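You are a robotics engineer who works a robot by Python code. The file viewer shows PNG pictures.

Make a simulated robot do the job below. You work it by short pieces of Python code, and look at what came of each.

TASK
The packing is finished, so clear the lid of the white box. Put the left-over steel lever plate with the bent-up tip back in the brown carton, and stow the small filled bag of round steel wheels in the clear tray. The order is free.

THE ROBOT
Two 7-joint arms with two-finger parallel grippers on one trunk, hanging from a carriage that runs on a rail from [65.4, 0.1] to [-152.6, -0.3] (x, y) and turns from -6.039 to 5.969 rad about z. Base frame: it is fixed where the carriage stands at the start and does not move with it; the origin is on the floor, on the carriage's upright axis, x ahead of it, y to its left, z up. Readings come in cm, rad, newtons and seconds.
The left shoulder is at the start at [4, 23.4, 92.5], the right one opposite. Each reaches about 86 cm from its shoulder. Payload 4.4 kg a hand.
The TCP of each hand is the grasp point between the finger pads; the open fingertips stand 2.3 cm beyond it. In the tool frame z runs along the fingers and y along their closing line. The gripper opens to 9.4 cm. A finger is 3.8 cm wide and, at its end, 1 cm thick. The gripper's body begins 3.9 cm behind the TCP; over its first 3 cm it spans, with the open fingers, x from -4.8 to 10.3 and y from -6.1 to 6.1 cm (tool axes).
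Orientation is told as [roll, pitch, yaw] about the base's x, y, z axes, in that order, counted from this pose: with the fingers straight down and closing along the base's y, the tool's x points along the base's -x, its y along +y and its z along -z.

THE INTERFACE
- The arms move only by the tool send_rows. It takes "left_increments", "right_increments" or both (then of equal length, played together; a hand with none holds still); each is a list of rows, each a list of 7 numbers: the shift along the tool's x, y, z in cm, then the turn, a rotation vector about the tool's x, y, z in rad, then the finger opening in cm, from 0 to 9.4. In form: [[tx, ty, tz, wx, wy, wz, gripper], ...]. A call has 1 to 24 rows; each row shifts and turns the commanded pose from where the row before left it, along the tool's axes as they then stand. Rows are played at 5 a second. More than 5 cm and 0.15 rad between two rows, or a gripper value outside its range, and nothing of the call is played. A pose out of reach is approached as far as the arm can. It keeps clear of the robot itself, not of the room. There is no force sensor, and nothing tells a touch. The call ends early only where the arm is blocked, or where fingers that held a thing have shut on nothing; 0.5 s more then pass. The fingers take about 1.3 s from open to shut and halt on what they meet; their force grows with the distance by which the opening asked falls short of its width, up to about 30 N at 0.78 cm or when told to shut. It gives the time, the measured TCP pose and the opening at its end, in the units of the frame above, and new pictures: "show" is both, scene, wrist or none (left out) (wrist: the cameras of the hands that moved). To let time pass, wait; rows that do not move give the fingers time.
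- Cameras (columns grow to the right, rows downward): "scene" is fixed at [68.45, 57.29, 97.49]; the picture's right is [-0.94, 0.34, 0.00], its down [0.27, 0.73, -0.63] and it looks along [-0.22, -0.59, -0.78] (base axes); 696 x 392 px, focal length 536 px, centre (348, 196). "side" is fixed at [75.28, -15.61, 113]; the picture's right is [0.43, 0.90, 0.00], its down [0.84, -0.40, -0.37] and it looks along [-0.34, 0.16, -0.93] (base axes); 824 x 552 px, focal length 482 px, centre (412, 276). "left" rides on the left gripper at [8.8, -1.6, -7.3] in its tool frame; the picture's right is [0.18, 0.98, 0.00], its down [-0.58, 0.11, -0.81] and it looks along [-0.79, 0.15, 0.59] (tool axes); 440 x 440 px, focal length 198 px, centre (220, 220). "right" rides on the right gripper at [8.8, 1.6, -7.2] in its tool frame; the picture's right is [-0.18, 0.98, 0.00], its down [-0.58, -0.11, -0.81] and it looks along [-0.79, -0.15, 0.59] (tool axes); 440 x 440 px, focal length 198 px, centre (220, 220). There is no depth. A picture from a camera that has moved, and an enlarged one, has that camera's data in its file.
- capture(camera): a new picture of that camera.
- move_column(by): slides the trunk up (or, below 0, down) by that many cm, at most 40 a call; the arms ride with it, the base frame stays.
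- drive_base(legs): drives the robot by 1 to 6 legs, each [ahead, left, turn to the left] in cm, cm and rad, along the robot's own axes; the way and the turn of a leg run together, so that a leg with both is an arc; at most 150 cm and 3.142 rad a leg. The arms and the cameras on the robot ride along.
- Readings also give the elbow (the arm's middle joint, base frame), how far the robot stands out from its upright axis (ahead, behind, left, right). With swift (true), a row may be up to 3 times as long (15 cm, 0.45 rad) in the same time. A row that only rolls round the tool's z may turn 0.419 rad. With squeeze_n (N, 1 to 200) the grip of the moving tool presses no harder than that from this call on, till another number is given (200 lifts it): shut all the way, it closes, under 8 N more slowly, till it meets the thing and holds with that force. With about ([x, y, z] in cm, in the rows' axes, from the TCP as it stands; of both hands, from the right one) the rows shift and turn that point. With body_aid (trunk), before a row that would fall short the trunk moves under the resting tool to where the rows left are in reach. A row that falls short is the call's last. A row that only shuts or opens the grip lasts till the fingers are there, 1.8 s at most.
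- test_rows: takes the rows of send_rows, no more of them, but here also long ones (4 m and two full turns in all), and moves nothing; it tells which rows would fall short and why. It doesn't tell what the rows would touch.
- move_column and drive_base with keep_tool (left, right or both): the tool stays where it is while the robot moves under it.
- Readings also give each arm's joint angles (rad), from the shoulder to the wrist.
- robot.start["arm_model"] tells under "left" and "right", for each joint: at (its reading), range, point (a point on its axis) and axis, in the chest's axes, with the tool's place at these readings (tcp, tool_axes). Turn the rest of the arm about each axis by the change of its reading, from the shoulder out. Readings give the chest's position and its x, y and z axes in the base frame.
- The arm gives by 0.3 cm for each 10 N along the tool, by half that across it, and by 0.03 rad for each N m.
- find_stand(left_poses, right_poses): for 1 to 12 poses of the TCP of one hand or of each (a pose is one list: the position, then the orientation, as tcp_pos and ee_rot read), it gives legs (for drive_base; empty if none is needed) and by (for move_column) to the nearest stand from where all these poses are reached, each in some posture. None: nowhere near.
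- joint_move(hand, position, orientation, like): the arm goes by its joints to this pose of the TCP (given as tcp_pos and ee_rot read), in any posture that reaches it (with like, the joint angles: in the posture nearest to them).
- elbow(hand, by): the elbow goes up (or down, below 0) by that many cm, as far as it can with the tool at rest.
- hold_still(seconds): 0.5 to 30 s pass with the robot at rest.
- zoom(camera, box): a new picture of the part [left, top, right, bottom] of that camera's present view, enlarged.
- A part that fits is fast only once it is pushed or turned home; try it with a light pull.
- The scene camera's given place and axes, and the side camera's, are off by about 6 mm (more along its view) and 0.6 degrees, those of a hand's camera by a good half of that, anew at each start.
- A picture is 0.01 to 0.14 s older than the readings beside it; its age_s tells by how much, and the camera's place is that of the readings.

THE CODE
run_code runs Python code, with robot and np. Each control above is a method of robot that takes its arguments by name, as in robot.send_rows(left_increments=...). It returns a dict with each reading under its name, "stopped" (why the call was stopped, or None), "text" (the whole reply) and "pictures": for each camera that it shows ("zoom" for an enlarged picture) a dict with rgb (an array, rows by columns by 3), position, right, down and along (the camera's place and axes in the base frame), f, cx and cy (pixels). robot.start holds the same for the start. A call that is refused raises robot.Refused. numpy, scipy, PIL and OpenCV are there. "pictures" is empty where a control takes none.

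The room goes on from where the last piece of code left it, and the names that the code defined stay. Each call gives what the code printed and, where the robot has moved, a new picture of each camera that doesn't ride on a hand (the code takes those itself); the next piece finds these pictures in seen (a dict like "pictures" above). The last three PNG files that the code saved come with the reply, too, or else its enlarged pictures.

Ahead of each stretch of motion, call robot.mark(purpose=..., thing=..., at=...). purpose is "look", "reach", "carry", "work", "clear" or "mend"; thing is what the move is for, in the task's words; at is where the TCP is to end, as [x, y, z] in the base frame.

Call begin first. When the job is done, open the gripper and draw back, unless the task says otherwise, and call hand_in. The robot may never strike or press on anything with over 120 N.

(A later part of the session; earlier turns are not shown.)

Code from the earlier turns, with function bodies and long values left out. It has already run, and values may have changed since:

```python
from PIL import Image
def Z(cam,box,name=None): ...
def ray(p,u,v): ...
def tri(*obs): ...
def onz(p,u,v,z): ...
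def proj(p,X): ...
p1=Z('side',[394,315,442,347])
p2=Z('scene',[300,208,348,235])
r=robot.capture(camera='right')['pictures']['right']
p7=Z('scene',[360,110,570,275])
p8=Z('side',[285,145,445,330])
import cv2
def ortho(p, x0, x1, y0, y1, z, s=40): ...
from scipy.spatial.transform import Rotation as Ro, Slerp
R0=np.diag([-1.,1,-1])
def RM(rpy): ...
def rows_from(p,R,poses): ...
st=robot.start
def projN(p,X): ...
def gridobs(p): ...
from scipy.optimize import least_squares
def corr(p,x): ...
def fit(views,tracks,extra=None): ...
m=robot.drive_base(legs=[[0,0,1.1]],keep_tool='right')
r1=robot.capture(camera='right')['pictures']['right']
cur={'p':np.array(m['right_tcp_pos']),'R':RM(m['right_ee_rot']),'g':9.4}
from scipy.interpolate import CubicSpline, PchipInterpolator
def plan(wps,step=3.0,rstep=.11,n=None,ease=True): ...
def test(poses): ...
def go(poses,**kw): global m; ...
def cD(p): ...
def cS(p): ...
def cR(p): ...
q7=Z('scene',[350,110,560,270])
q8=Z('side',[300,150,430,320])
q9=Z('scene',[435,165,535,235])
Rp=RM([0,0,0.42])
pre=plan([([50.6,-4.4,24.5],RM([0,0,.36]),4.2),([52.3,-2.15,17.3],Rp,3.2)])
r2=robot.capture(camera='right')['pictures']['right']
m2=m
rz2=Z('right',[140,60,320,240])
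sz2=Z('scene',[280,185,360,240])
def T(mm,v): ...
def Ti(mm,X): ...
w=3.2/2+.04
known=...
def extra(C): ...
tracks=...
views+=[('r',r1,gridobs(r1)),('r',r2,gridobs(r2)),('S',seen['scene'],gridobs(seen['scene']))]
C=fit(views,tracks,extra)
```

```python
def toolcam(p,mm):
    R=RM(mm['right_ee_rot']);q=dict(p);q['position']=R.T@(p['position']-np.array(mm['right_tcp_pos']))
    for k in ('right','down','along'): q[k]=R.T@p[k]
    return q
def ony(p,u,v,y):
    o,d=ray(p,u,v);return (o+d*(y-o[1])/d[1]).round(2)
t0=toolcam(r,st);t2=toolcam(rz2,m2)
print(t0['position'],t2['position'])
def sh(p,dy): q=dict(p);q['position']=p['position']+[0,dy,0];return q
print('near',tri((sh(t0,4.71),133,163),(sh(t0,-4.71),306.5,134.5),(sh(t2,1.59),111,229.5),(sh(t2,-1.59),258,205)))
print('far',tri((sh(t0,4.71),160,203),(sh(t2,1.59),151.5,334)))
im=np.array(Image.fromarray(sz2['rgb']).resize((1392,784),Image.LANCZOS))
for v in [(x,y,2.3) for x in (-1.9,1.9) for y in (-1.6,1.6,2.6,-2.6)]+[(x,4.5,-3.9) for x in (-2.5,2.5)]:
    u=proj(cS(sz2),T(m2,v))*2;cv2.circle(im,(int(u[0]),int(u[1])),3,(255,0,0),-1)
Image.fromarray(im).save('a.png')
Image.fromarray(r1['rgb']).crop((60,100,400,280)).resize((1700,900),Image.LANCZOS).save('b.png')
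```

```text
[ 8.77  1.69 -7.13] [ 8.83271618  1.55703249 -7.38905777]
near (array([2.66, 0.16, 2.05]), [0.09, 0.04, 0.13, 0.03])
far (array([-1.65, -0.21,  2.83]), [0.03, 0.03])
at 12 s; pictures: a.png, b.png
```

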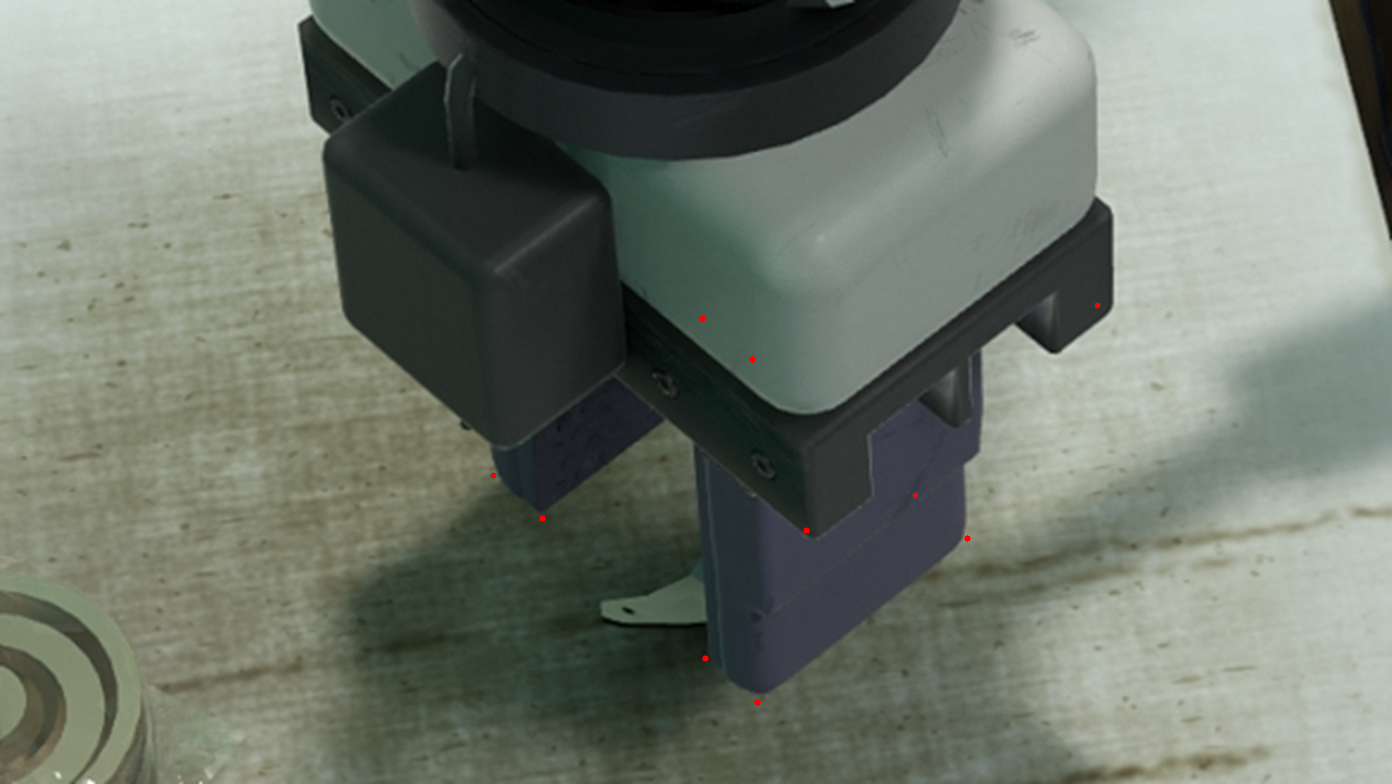

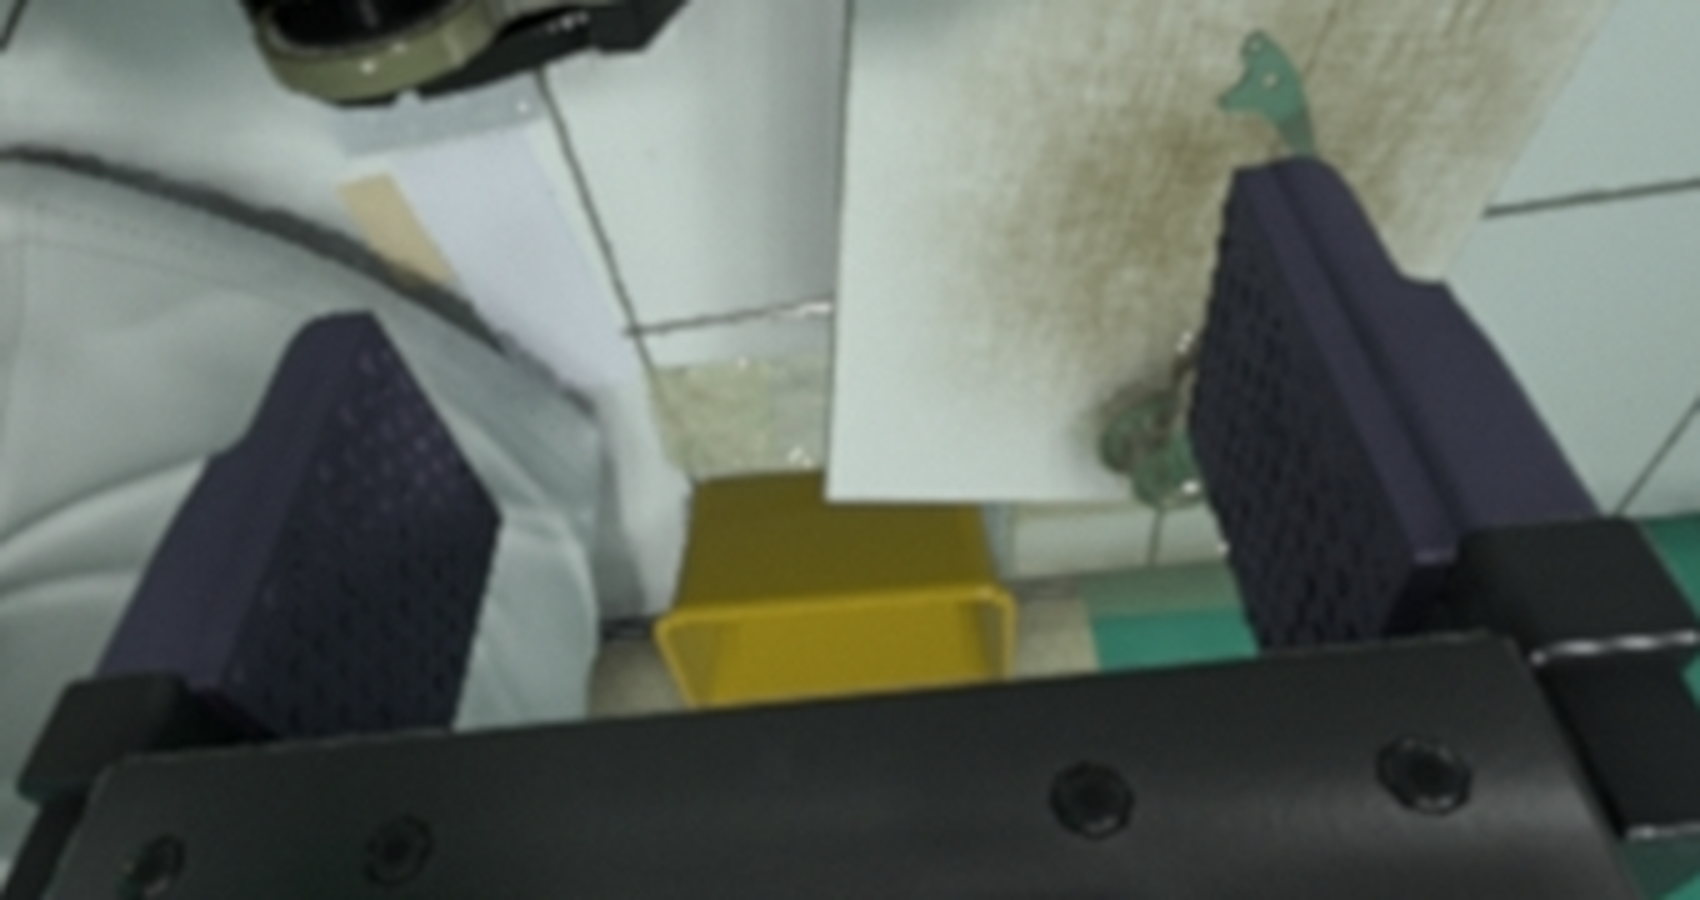

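```python
gp=cur['p']+cur['R']@[-0.55,-0.3,2.15]
robot.mark(purpose='reach',thing='steel lever plate',at=gp.round(2).tolist())
go(plan([(gp,Rp,3.2)],n=4)+[(gp,Rp,0)],squeeze_n=15)
c3=robot.capture(camera='right');r3=c3['pictures']['right'];m3=m;print(c3.get('right_tcp_pos'),c3.get('right_width'))
def look(sbox,rbox=[140,60,320,240]):
    global rz,sz
    rz=Z('right',rbox);sz=Z('scene',sbox)
    Image.fromarray(rz['rgb']).resize((880,880),Image.LANCZOS).save('a.png');Image.fromarray(sz['rgb']).resize((1392,784),Image.LANCZOS).save('b.png')
look([280,190,360,245])
```

```text
t: 14.7
right_tcp_pos: [53.08, -2.24, 15.37]
right_ee_rot: [0.001, 0.002, 0.419]
right_width: 0.0
right_joint angles: [0.059, 0.621, -0.625, 1.005, 0.766, -0.824, 0.611]
right_elbow: [39.3, -20.04, 55.29]
right joints allow a turn about the tool's z of: [4.189, -4.014]
trunk travel left (down, up): [-0.3, 76.7]
robot x, y, heading: [0.1, -0.19, 0.914]
stands out: [54.2, 9.4, 29.5, 51.9]
chest position: [0.05, -0.01, 86.5]
chest axes: [[0.6138, 0.7895, 0.0004], [-0.7895, 0.6138, -0.0006], [-0.0007, 0.0001, 1.0]]
aim [52.92 -2.2  15.15] stopped None
None None
at 15 s; pictures: scene, side, a.png, b.png
```

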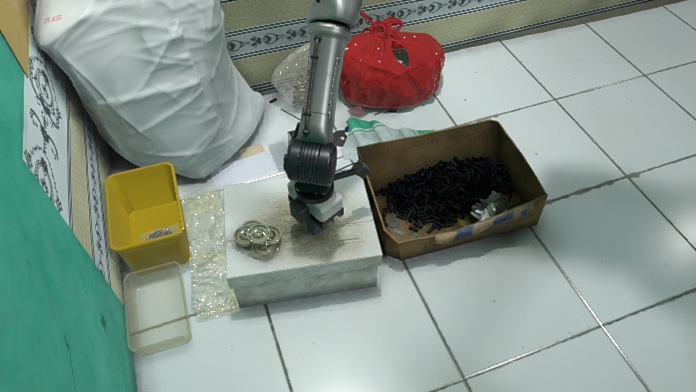

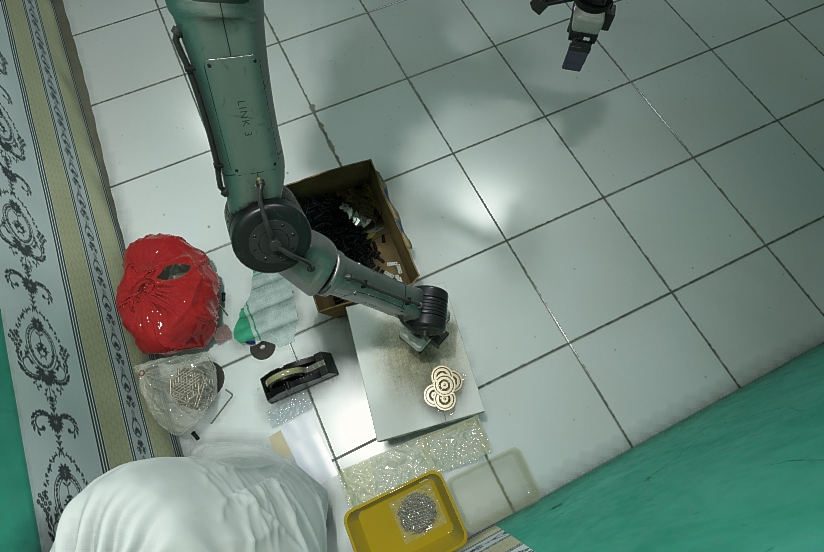

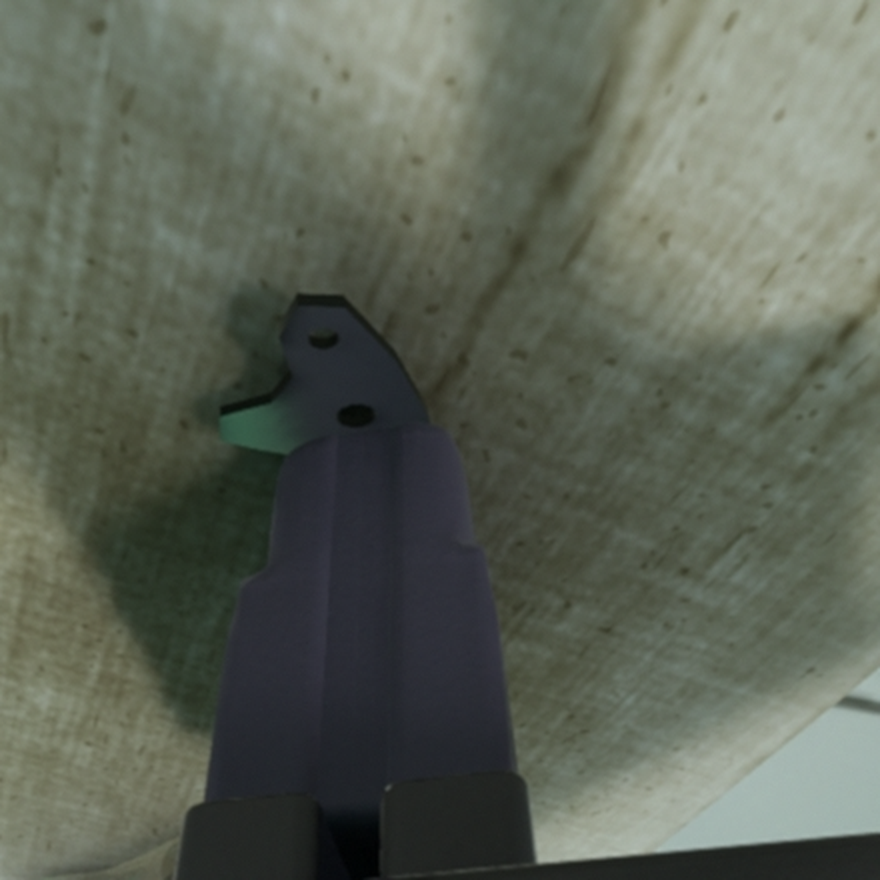

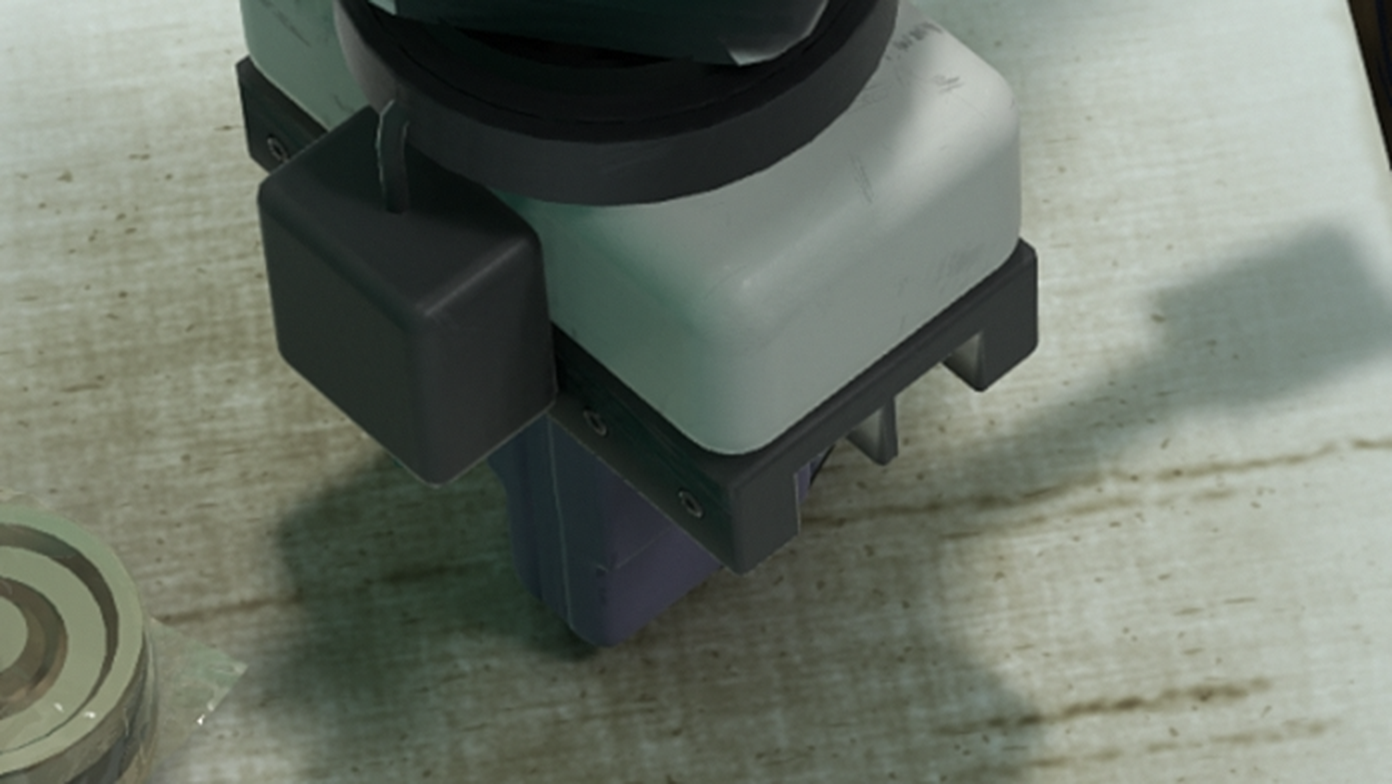

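```python
rz3,sz3=rz,sz
def tcp_from_cam(p):
    M=np.stack([p['right'],p['down'],p['along']],1);Mt=np.stack([t2['right'],t2['down'],t2['along']],1)
    R=M@Mt.T;return (p['position']-R@[8.8,1.6,-7.25]).round(2),Ro.from_matrix(R@R0).as_euler('xyz').round(4)
for p in (r,r1,r2,rz2,r3,rz3): print(tcp_from_cam(p))
# lid height by texture match between the hand camera and the side/scene cameras
def hp(im):
    g=im.astype('f4').mean(2);return cv2.GaussianBlur(g,(0,0),1.5)-cv2.GaussianBlur(g,(0,0),8)
def orth(p,x0,x1,y0,y1,z,s=40):
    ys=np.arange(y0,y1,1/s);xs=np.arange(x0,x1,1/s);Y,X=np.meshgrid(ys,xs)
    uv=projN(p,np.stack([X,Y,np.full_like(X,z)],-1))-.5
    return cv2.remap(np.ascontiguousarray(p['rgb']),uv[...,0].astype('f4'),uv[...,1].astype('f4'),cv2.INTER_CUBIC)
Image.fromarray(np.hstack([ortho(p,45,55,-8,3,12.4,s=50) for p in (cD(p1),cR(rz2),cR(rz3))])).save('a.png')
# specks on the lid seen in both hand pictures
for a_,b_ in (((124,72),(98,25)),((388,181),(405,218)),((596,244),(664,238)),((328,111),(345,75))):
    print([onz(cR(p),u/2,v/2,12.4) for p,(u,v) in ((rz2,a_),(rz3,b_))])
obj=np.array([onz(cR(rz2),u/2,v/2,12.53) for u,v in [(331,360),(297,261),(277,221),(311,224),(221,355),(222,387),(264,260)]])
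img=np.array([(356,415),(323,339),(297,304),(346,305),(220,416),(222,440),(281,340)])/2
K=np.array([[rz3['f'],0,rz3['cx']],[0,rz3['f'],rz3['cy']],[0,0,1]])
c0=obj.mean(0)
s=least_squares(lambda x:(projN(cR(rz3),Ro.from_rotvec(x[:3]).apply(obj-c0)+c0+x[3:])-img).ravel(),np.zeros(6))
print(s.x.round(2),np.abs(s.fun).max())
for X in ([52.08,-2.01,12.51],[52.61,-2.91,12.55],[54.05,-1.7,13.9],obj[0],obj[1]): print((Ro.from_rotvec(s.x[:3]).apply(X-c0)+c0+s.x[3:]).round(2))
```

```text
(array([ 41.49, -16.98,  42.46]), array([-0.0012, -0.0002,  0.0028]))
(array([ 41.82, -16.41,  36.37]), array([-0.0002, -0.0016,  0.0183]))
(array([52.2 , -2.23, 17.29]), array([-0.002,  0.005,  0.421]))
(array([52.2 , -2.23, 17.29]), array([-0.002,  0.005,  0.421]))
(array([53.13, -2.16, 15.51]), array([0.0005, 0.0044, 0.4189]))
(array([53.13, -2.16, 15.51]), array([0.0005, 0.0044, 0.4189]))
[array([48.55, -6.07, 12.4 ]), array([48.53, -5.92, 12.4 ])]
[array([48.92, -3.11, 12.4 ]), array([49.44, -2.93, 12.4 ])]
[array([49.  , -0.51, 12.4 ]), array([49.01, -0.3 , 12.4 ])]
[array([48.39, -3.9 , 12.4 ]), array([48.39, -3.75, 12.4 ])]
[-0.18  0.4  -0.04 -0.08  0.35  1.36] 1.2714622026503548
[51.88 -1.82 12.88]
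[52.38 -2.73 12.88]
[54.23 -1.42 13.33]
[51.02 -3.06 13.5 ]
[49.96 -3.6  14.05]
at 15 s; pictures: a.png
```

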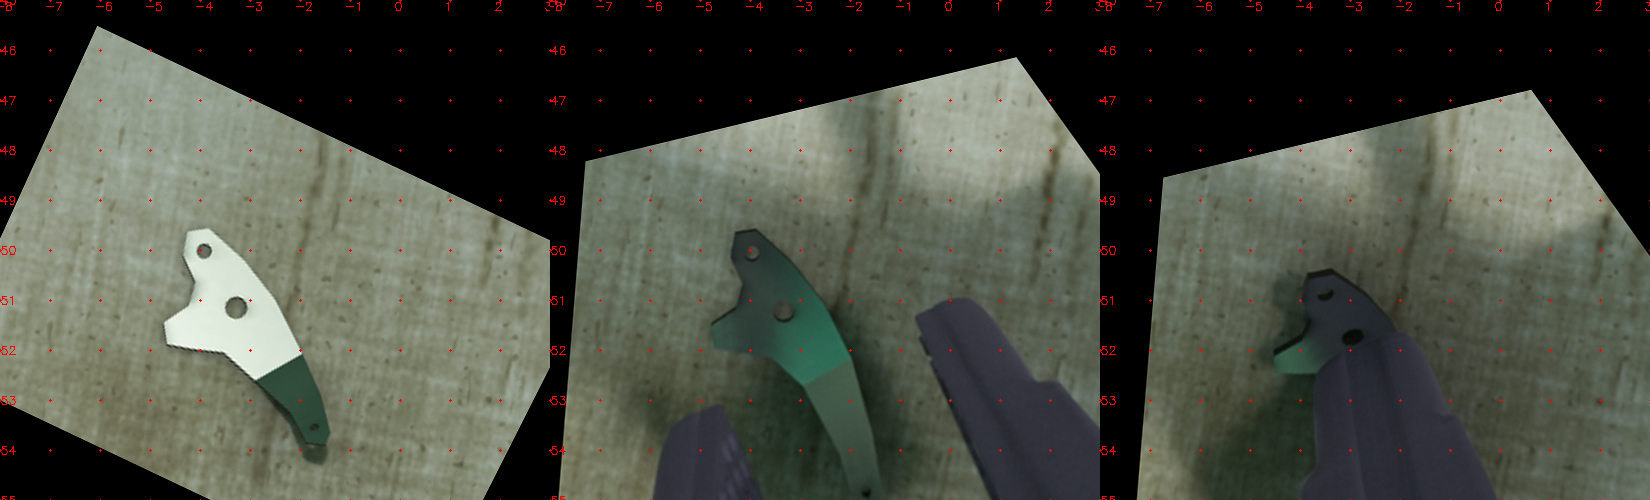

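```python
robot.mark(purpose='mend',thing='steel lever plate',at=gp.round(2).tolist())
go([(gp,Rp,4.0)])
m4=m;look([280,190,360,245]);rz4,sz4=rz,sz;print(tcp_from_cam(rz))
Image.fromarray(np.hstack([ortho(p,47,56,-7,2,12.52,s=90) for p in (cD(p1),cR(rz4))])).save('c.png')
```

```text
t: 15.9
right_tcp_pos: [52.92, -2.24, 15.1]
right_ee_rot: [-0.001, 0.002, 0.419]
right_width: 4.0
right_joint angles: [0.059, 0.618, -0.625, 0.998, 0.763, -0.82, 0.611]
right_elbow: [39.41, -20.16, 55.06]
right joints allow a turn about the tool's z of: [4.189, -4.014]
trunk travel left (down, up): [-0.3, 76.7]
robot x, y, heading: [0.1, -0.19, 0.914]
stands out: [54.2, 9.4, 29.6, 51.7]
chest position: [-0.01, 0.06, 86.58]
chest axes: [[0.6138, 0.7895, 0.0003], [-0.7895, 0.6138, -0.0001], [-0.0003, -0.0001, 1.0]]
aim [52.92 -2.2  15.15] stopped None
(array([52.83, -2.13, 15.1 ]), array([-0.0017,  0.0025,  0.4201]))
at 16 s; pictures: scene, side, a.png, b.png, c.png
```

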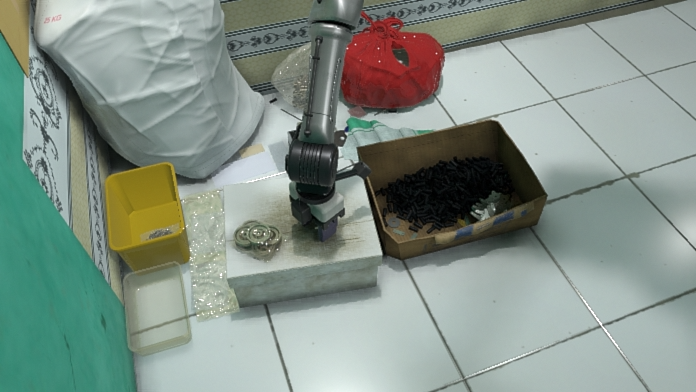

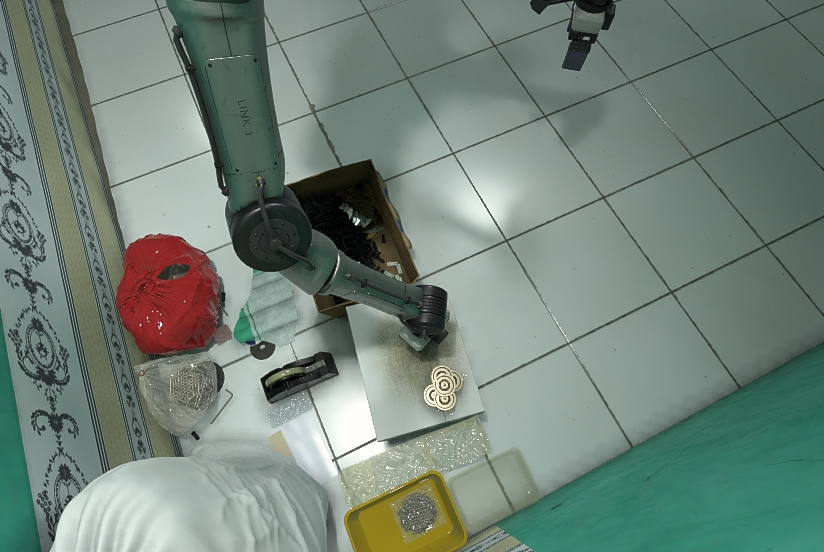

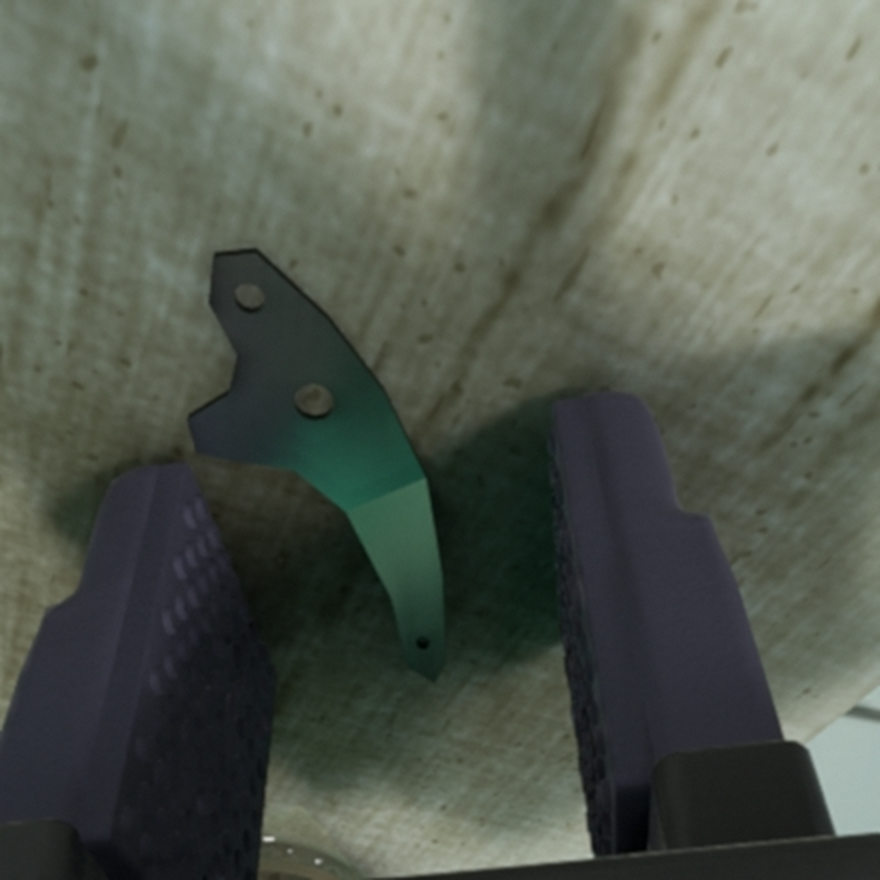

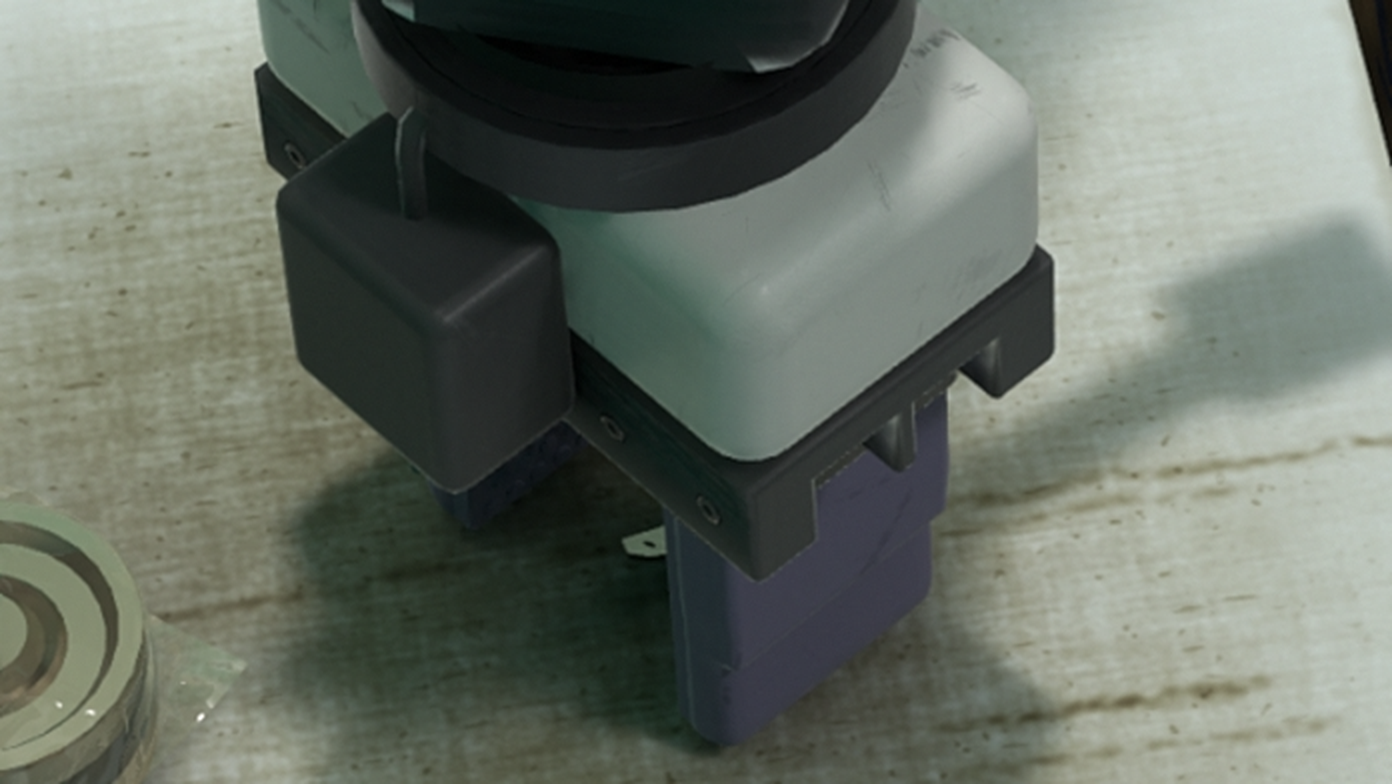

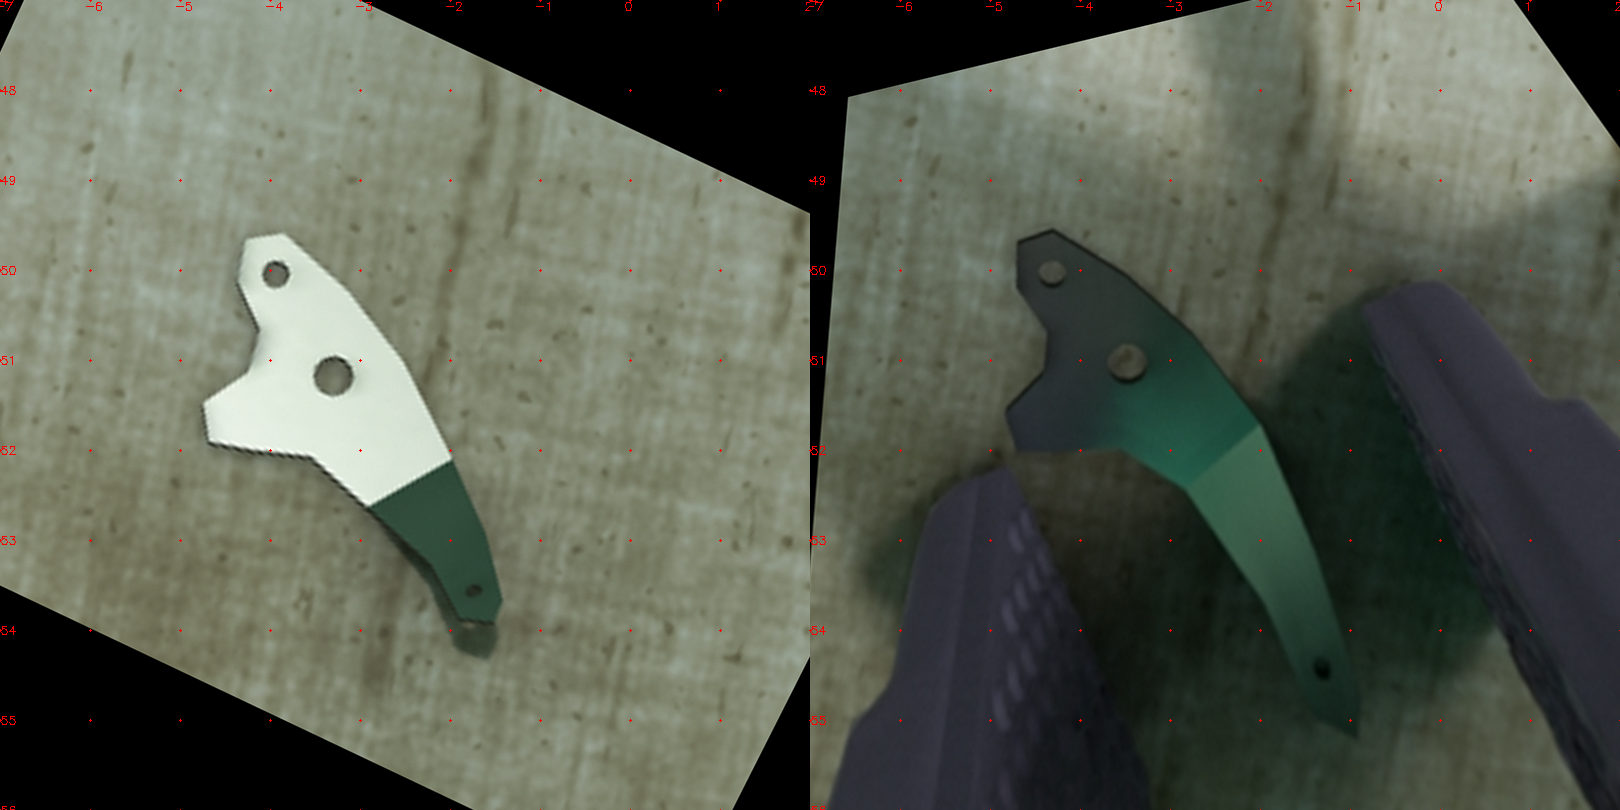

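```python
Rp2=RM([0,-0.002,0.83]);gp2=np.array([51.42,-3.82,14.67])
robot.mark(purpose='mend',thing='steel lever plate',at=gp2.tolist())
go(plan([([51.5,-3.73,15.1],RM([0,-0.002,0.81]),4.0),(gp2,Rp2,4.0)],step=.6,n=7))
m5=m;look([285,188,365,243]);rz5,sz5=rz,sz;print(tcp_from_cam(rz))
def relpose(pa_,pb_,z=12.4,box=(44,52,-9,2)):
    # camera shift of pb_ that makes the lid's texture agree with pa_
    s=50;A=orth(pa_,*box,z,s);B=orth(pb_,*box,z,s);ha,hb=hp(A),hp(B);X=[];U=[]
    for i in range(40,A.shape[0]-40,20):
        for j in range(40,A.shape[1]-40,20):
            if A[i-30:i+30,j-30:j+30,1].min()<55 or B[i-40:i+40,j-40:j+40,1].min()<55: continue
            c=cv2.matchTemplate(hb[i-40:i+40,j-40:j+40],ha[i-22:i+22,j-22:j+22],cv2.TM_CCOEFF_NORMED)
            _,mx,_,(dj,di)=cv2.minMaxLoc(cv2.resize(c,None,fx=5,fy=5,interpolation=cv2.INTER_CUBIC))
            if mx<.6: continue
            di=(di-2)/5-18;dj=(dj-2)/5-18
            X.append([box[0]+i/s,box[2]+j/s,z]);U.append(projN(pb_,[box[0]+(i+di)/s,box[2]+(j+dj)/s,z]))
    X=np.array(X);U=np.array(U)
    r_=least_squares(lambda x:(projN(pb_,X-x)-U).ravel(),np.zeros(3),loss='soft_l1');return r_.x.round(3),len(X),np.abs(r_.fun).mean().round(2)
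d=relpose(cR(rz4),cR(rz5));print(d,'true move',tcp_from_cam(rz5)[0]+d[0]-tcp_from_cam(rz4)[0],'asked',gp2-gp)
d=relpose(cR(rz2),cR(rz4));print(d,'true move',tcp_from_cam(rz4)[0]+d[0]-tcp_from_cam(rz2)[0],'asked',gp-[52.3,-2.15,17.3])
Image.fromarray(ortho(cR(rz5),47,56,-8,1,12.4,s=90)).save('c.png')
```

```text
t: 17.6
right_tcp_pos: [51.34, -4.05, 14.75]
right_ee_rot: [0.0, 0.0, 0.828]
right_width: 4.0
right_joint angles: [0.04, 0.668, -0.728, 1.047, 0.784, -0.763, 0.29]
right_elbow: [40.31, -21.8, 55.6]
right joints allow a turn about the tool's z of: [4.712, -4.363]
trunk travel left (down, up): [-0.3, 76.7]
robot x, y, heading: [0.1, -0.19, 0.914]
stands out: [54.1, 9.4, 29.6, 53.2]
chest position: [-0.04, 0.04, 86.59]
chest axes: [[0.6138, 0.7895, 0.0001], [-0.7895, 0.6138, -0.0001], [-0.0001, 0.0, 1.0]]
aim [51.42 -3.82 14.67] stopped None
(array([51.39, -3.82, 14.84]), array([-0.0018,  0.0018,  0.8294]))
(array([-0.15 , -0.015,  0.05 ]), 3, np.float64(0.11)) true move [-1.59  -1.705 -0.21 ] asked [-1.50452705 -1.62034157 -0.48      ]
(array([ 0.166, -0.152,  0.009]), 50, np.float64(0.11)) true move [ 0.796 -0.052 -2.181] asked [ 0.62452705 -0.04965843 -2.15      ]
at 18 s; pictures: scene, side, a.png, b.png, c.png
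```

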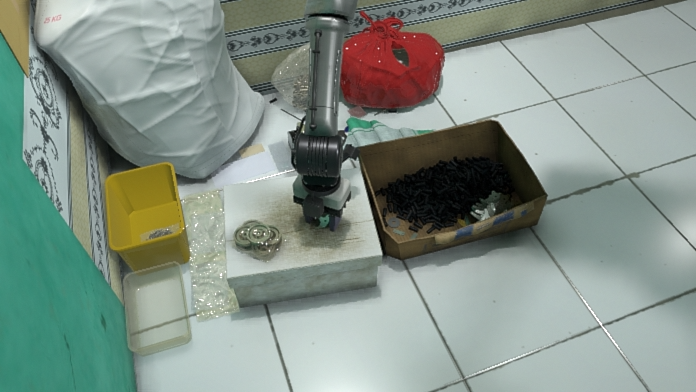

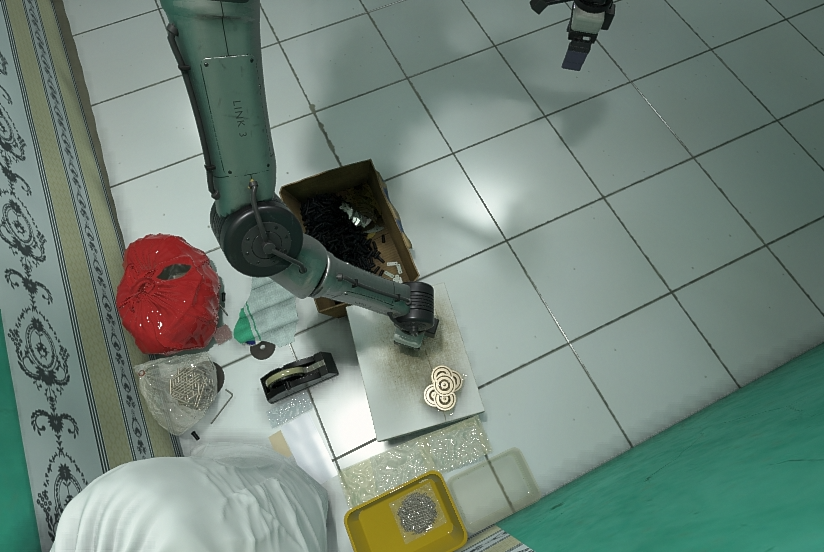

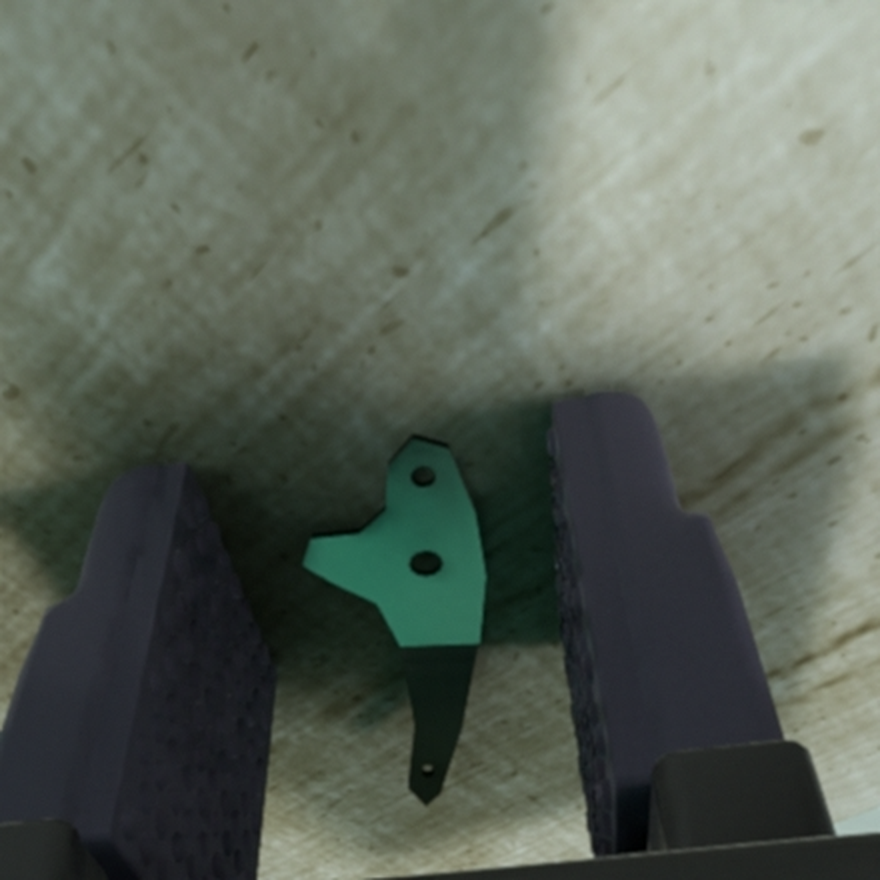

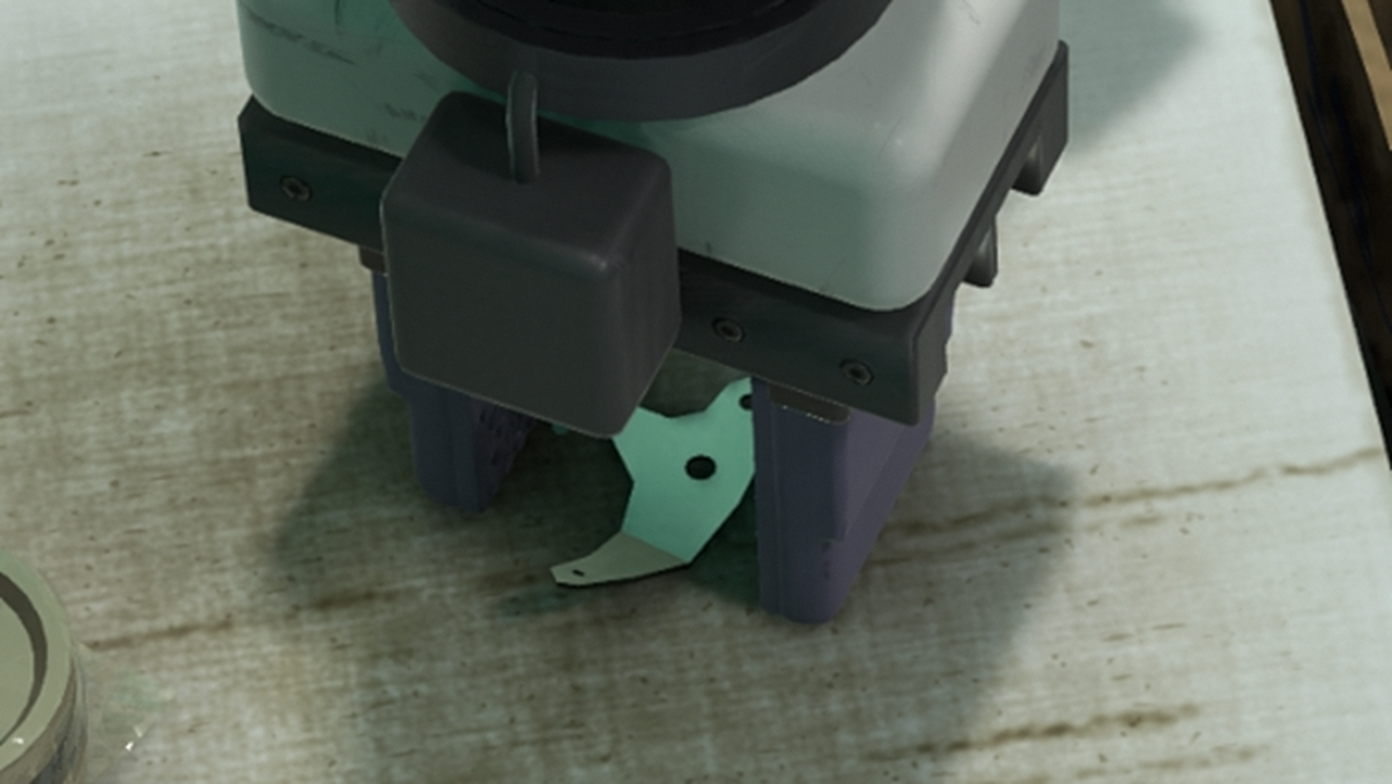

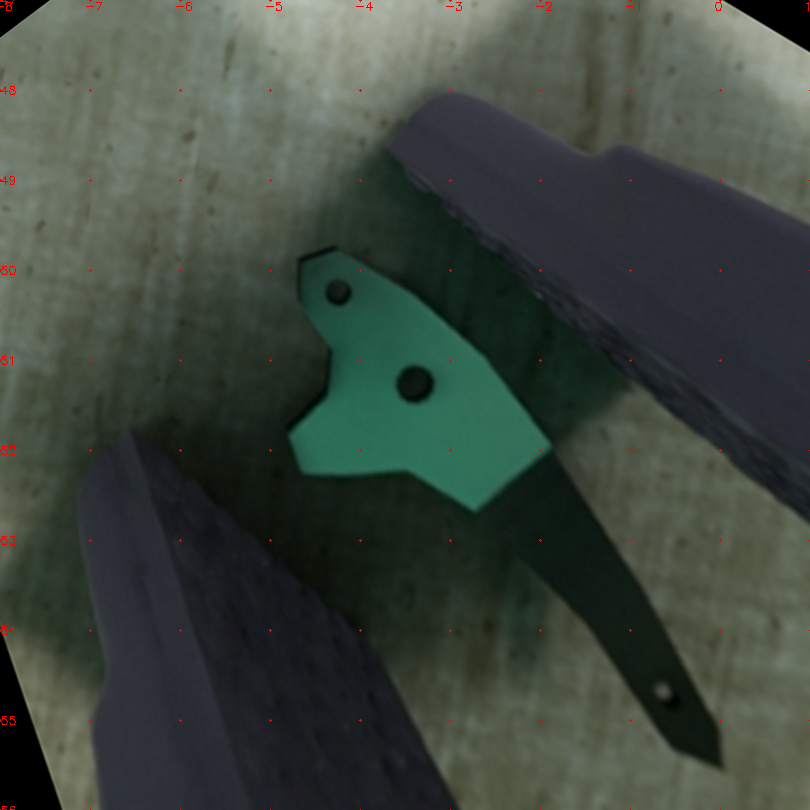

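```python
AM=robot.start['arm_model']['right']
def fk(q):
    R=np.eye(3);t=np.zeros(3);pts=[];axs=[]
    for i in range(7):
        a_=np.array(AM['axis'][i]);a_/=np.linalg.norm(a_);p=np.array(AM['point'][i]);pts.append(R@p+t);axs.append(R@a_)
        Q=Ro.from_rotvec(a_*(q[i]-AM['at'][i])).as_matrix();t=R@(p-Q@p)+t;R=R@Q
    return R@AM['tcp']+t,R@np.array(AM['tool_axes']).T,np.array(pts),np.array(axs)
def fkw(mm):
    A=np.array(mm['chest axes']).T;return (A@fk(mm['right_joint angles'])[0]+[0,0.08,86.57]).round(2)
for mm in (m2,m3,m4,m5): print(fkw(mm),mm['right_tcp_pos'])
pairs=[((119,134),(496,222)),((88,62),(400,271)),((118,172),(538,252)),((250,296),(423,475)),((314,400),(426,563)),((426,478),(481,643)),((345,511),(401,646)),((197,454),(302,566))]
X=np.array([onz(cR(rz4),a_[0]/2,a_[1]/2,12.4 if i<3 else 12.52) for i,(a_,b_) in enumerate(pairs)]);U=np.array([b_ for a_,b_ in pairs])/2
s=least_squares(lambda x:(projN(cR(rz5),X-x)-U).ravel(),np.zeros(3),loss='soft_l1');print(tcp_from_cam(rz5)[0]+s.x-tcp_from_cam(rz4)[0],s.fun.round(1))
```

```text
[52.19 -2.11 17.25] [52.21, -2.18, 17.15]
[52.95 -2.15 15.25] [53.08, -2.24, 15.37]
[52.88 -2.25 15.06] [52.92, -2.24, 15.1]
[51.33 -3.77 14.74] [51.34, -4.05, 14.75]
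[-1.42835591 -1.6047431  -0.45456971] [-52.   49.6   0.8  -3.3 -82.4  46.7   1.7  -0.9   1.2  -0.7   0.2   0.2  -0.3   0.   -0.   -0.1]
at 18 s; pictures: none, as the robot has not moved
```

```python
robot.mark(purpose='reach',thing='steel lever plate',at=gp2.tolist())
go([(gp2,Rp2,0)],squeeze_n=5)
m6=m;print(fkw(m));look([285,188,365,243]);rz6,sz6=rz,sz
```

```text
t: 19.1
right_tcp_pos: [51.34, -4.06, 14.75]
right_ee_rot: [0.001, 0.0, 0.831]
right_width: 2.18
right_joint angles: [0.038, 0.668, -0.728, 1.047, 0.787, -0.761, 0.286]
right_elbow: [40.31, -21.8, 55.6]
right joints allow a turn about the tool's z of: [4.712, -4.363]
trunk travel left (down, up): [-0.3, 76.7]
robot x, y, heading: [0.1, -0.19, 0.914]
stands out: [54.2, 9.4, 29.6, 53.2]
chest position: [-0.03, 0.04, 86.58]
chest axes: [[0.6138, 0.7895, 0.0001], [-0.7895, 0.6138, -0.0001], [-0.0002, 0.0, 1.0]]
aim [51.42 -3.82 14.67] stopped None
[51.23 -3.84 14.69]
at 19 s; pictures: scene, side, a.png, b.png
```

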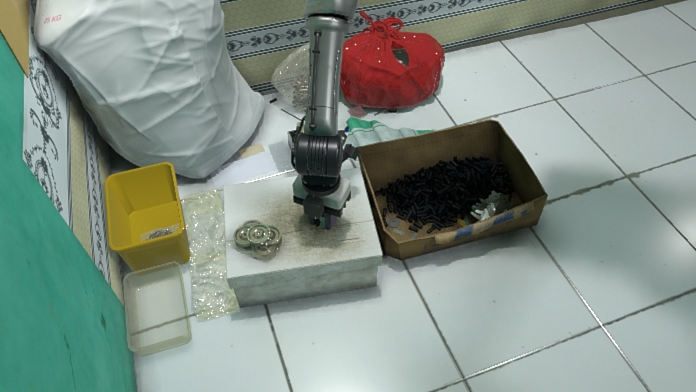

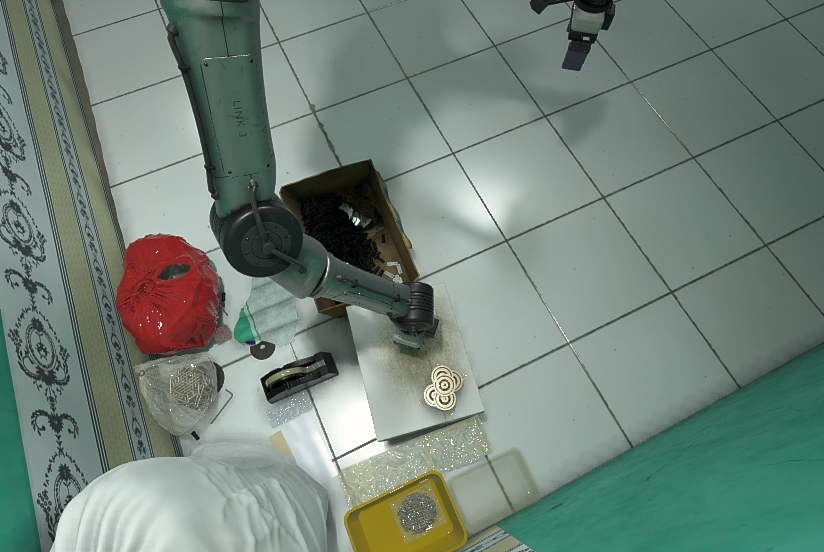

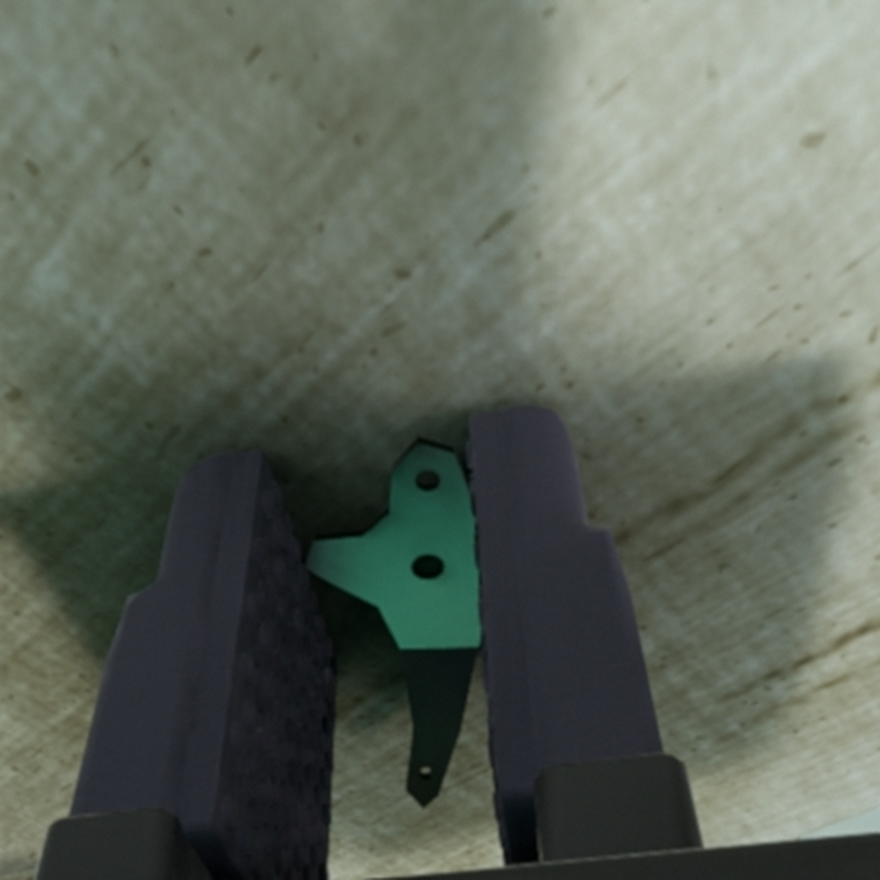

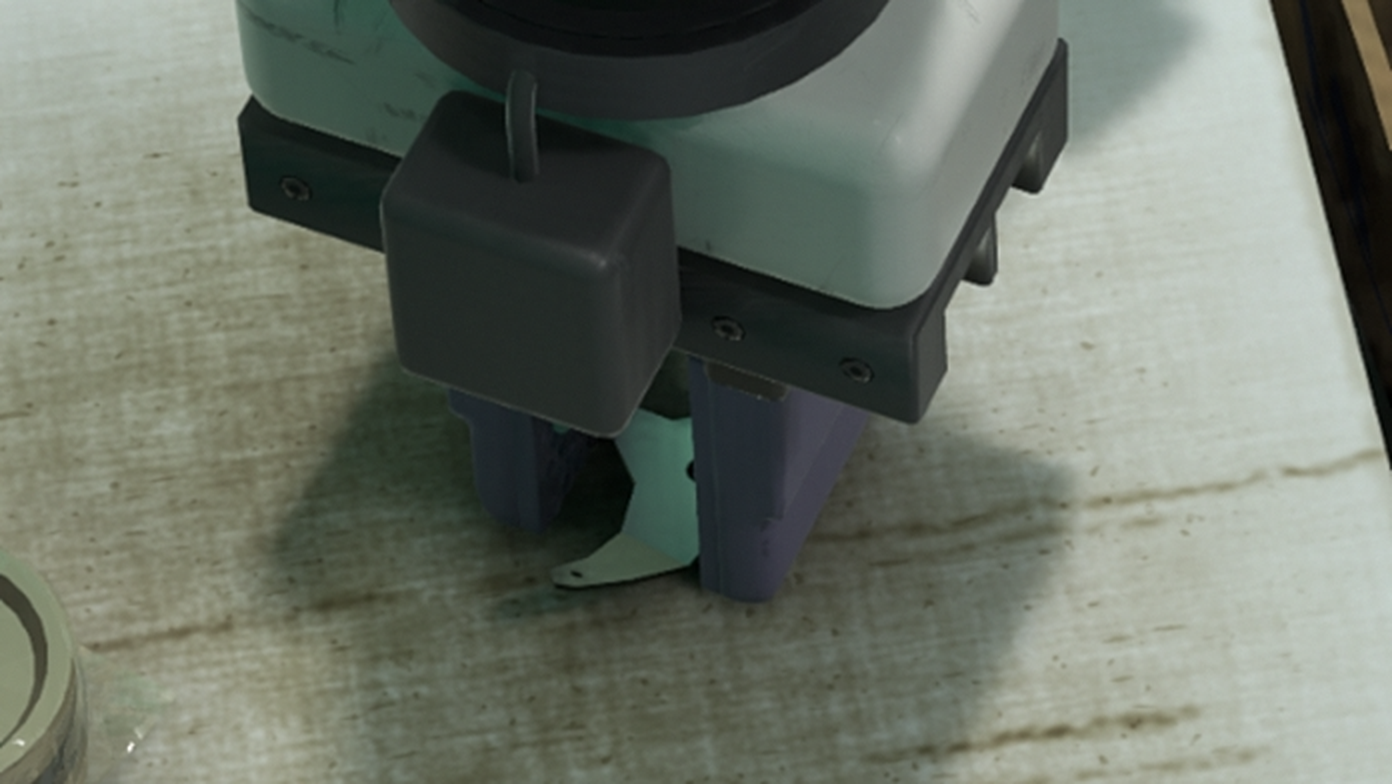

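```python
robot.mark(purpose='carry',thing='steel lever plate',at=[20.4,-1.2,4.2])
go(plan([([51.3,-3.82,16.2],Rp2,0),([49.0,-3.8,18.0],RM([0,0,.76]),0)],step=1.2))
m7=m;look([295,180,385,243]);rz7,sz7=rz,sz
Image.fromarray(np.hstack([ortho(p,12,32,-9,8,0.5,s=45) for p in (cD(q8),cS(q9))])).save('c.png')
for o in [(430,42),(470,150),(500,225),(540,310),(573,390)]: print('rim',onz(cD(p8),*o,12.3),onz(cD(p8),*o,11))
for o in [(543,203),(420,253),(300,296),(200,320)]: print('rim',onz(cS(p7),*o,12.3),onz(cS(p7),*o,11))
```

```text
t: 20.7
right_tcp_pos: [48.81, -3.89, 18.06]
right_ee_rot: [-0.001, 0.001, 0.758]
right_width: 2.18
right_joint angles: [-0.045, 0.747, -0.716, 1.29, 0.696, -0.846, 0.529]
right_elbow: [40.34, -25.38, 57.73]
right joints allow a turn about the tool's z of: [3.84, -4.887]
trunk travel left (down, up): [-0.3, 76.7]
robot x, y, heading: [0.1, -0.19, 0.914]
stands out: [54.1, 9.4, 29.6, 55.5]
chest position: [-0.06, 0.04, 86.56]
chest axes: [[0.6138, 0.7895, 0.0], [-0.7895, 0.6138, 0.0], [0.0, 0.0, 1.0]]
aim [49.  -3.8 18. ] stopped None
rim [ 6.83  5.82 12.3 ] [ 5.95  6.1  11.  ]
rim [17.69  4.58 12.3 ] [16.94  4.84 11.  ]
rim [24.9   3.92 12.3 ] [24.25  4.18 11.  ]
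rim [32.9   3.62 12.3 ] [32.35  3.88 11.  ]
rim [39.94  3.04 12.3 ] [39.48  3.29 11.  ]
rim [ 6.88  5.78 12.3 ] [ 5.93  4.99 11.  ]
rim [19.46  6.84 12.3 ] [18.7   6.07 11.  ]
rim [30.74  7.31 12.3 ] [30.16  6.54 11.  ]
rim [39.25  6.65 12.3 ] [38.8   5.87 11.  ]
at 21 s; pictures: scene, side, a.png, b.png, c.png
```

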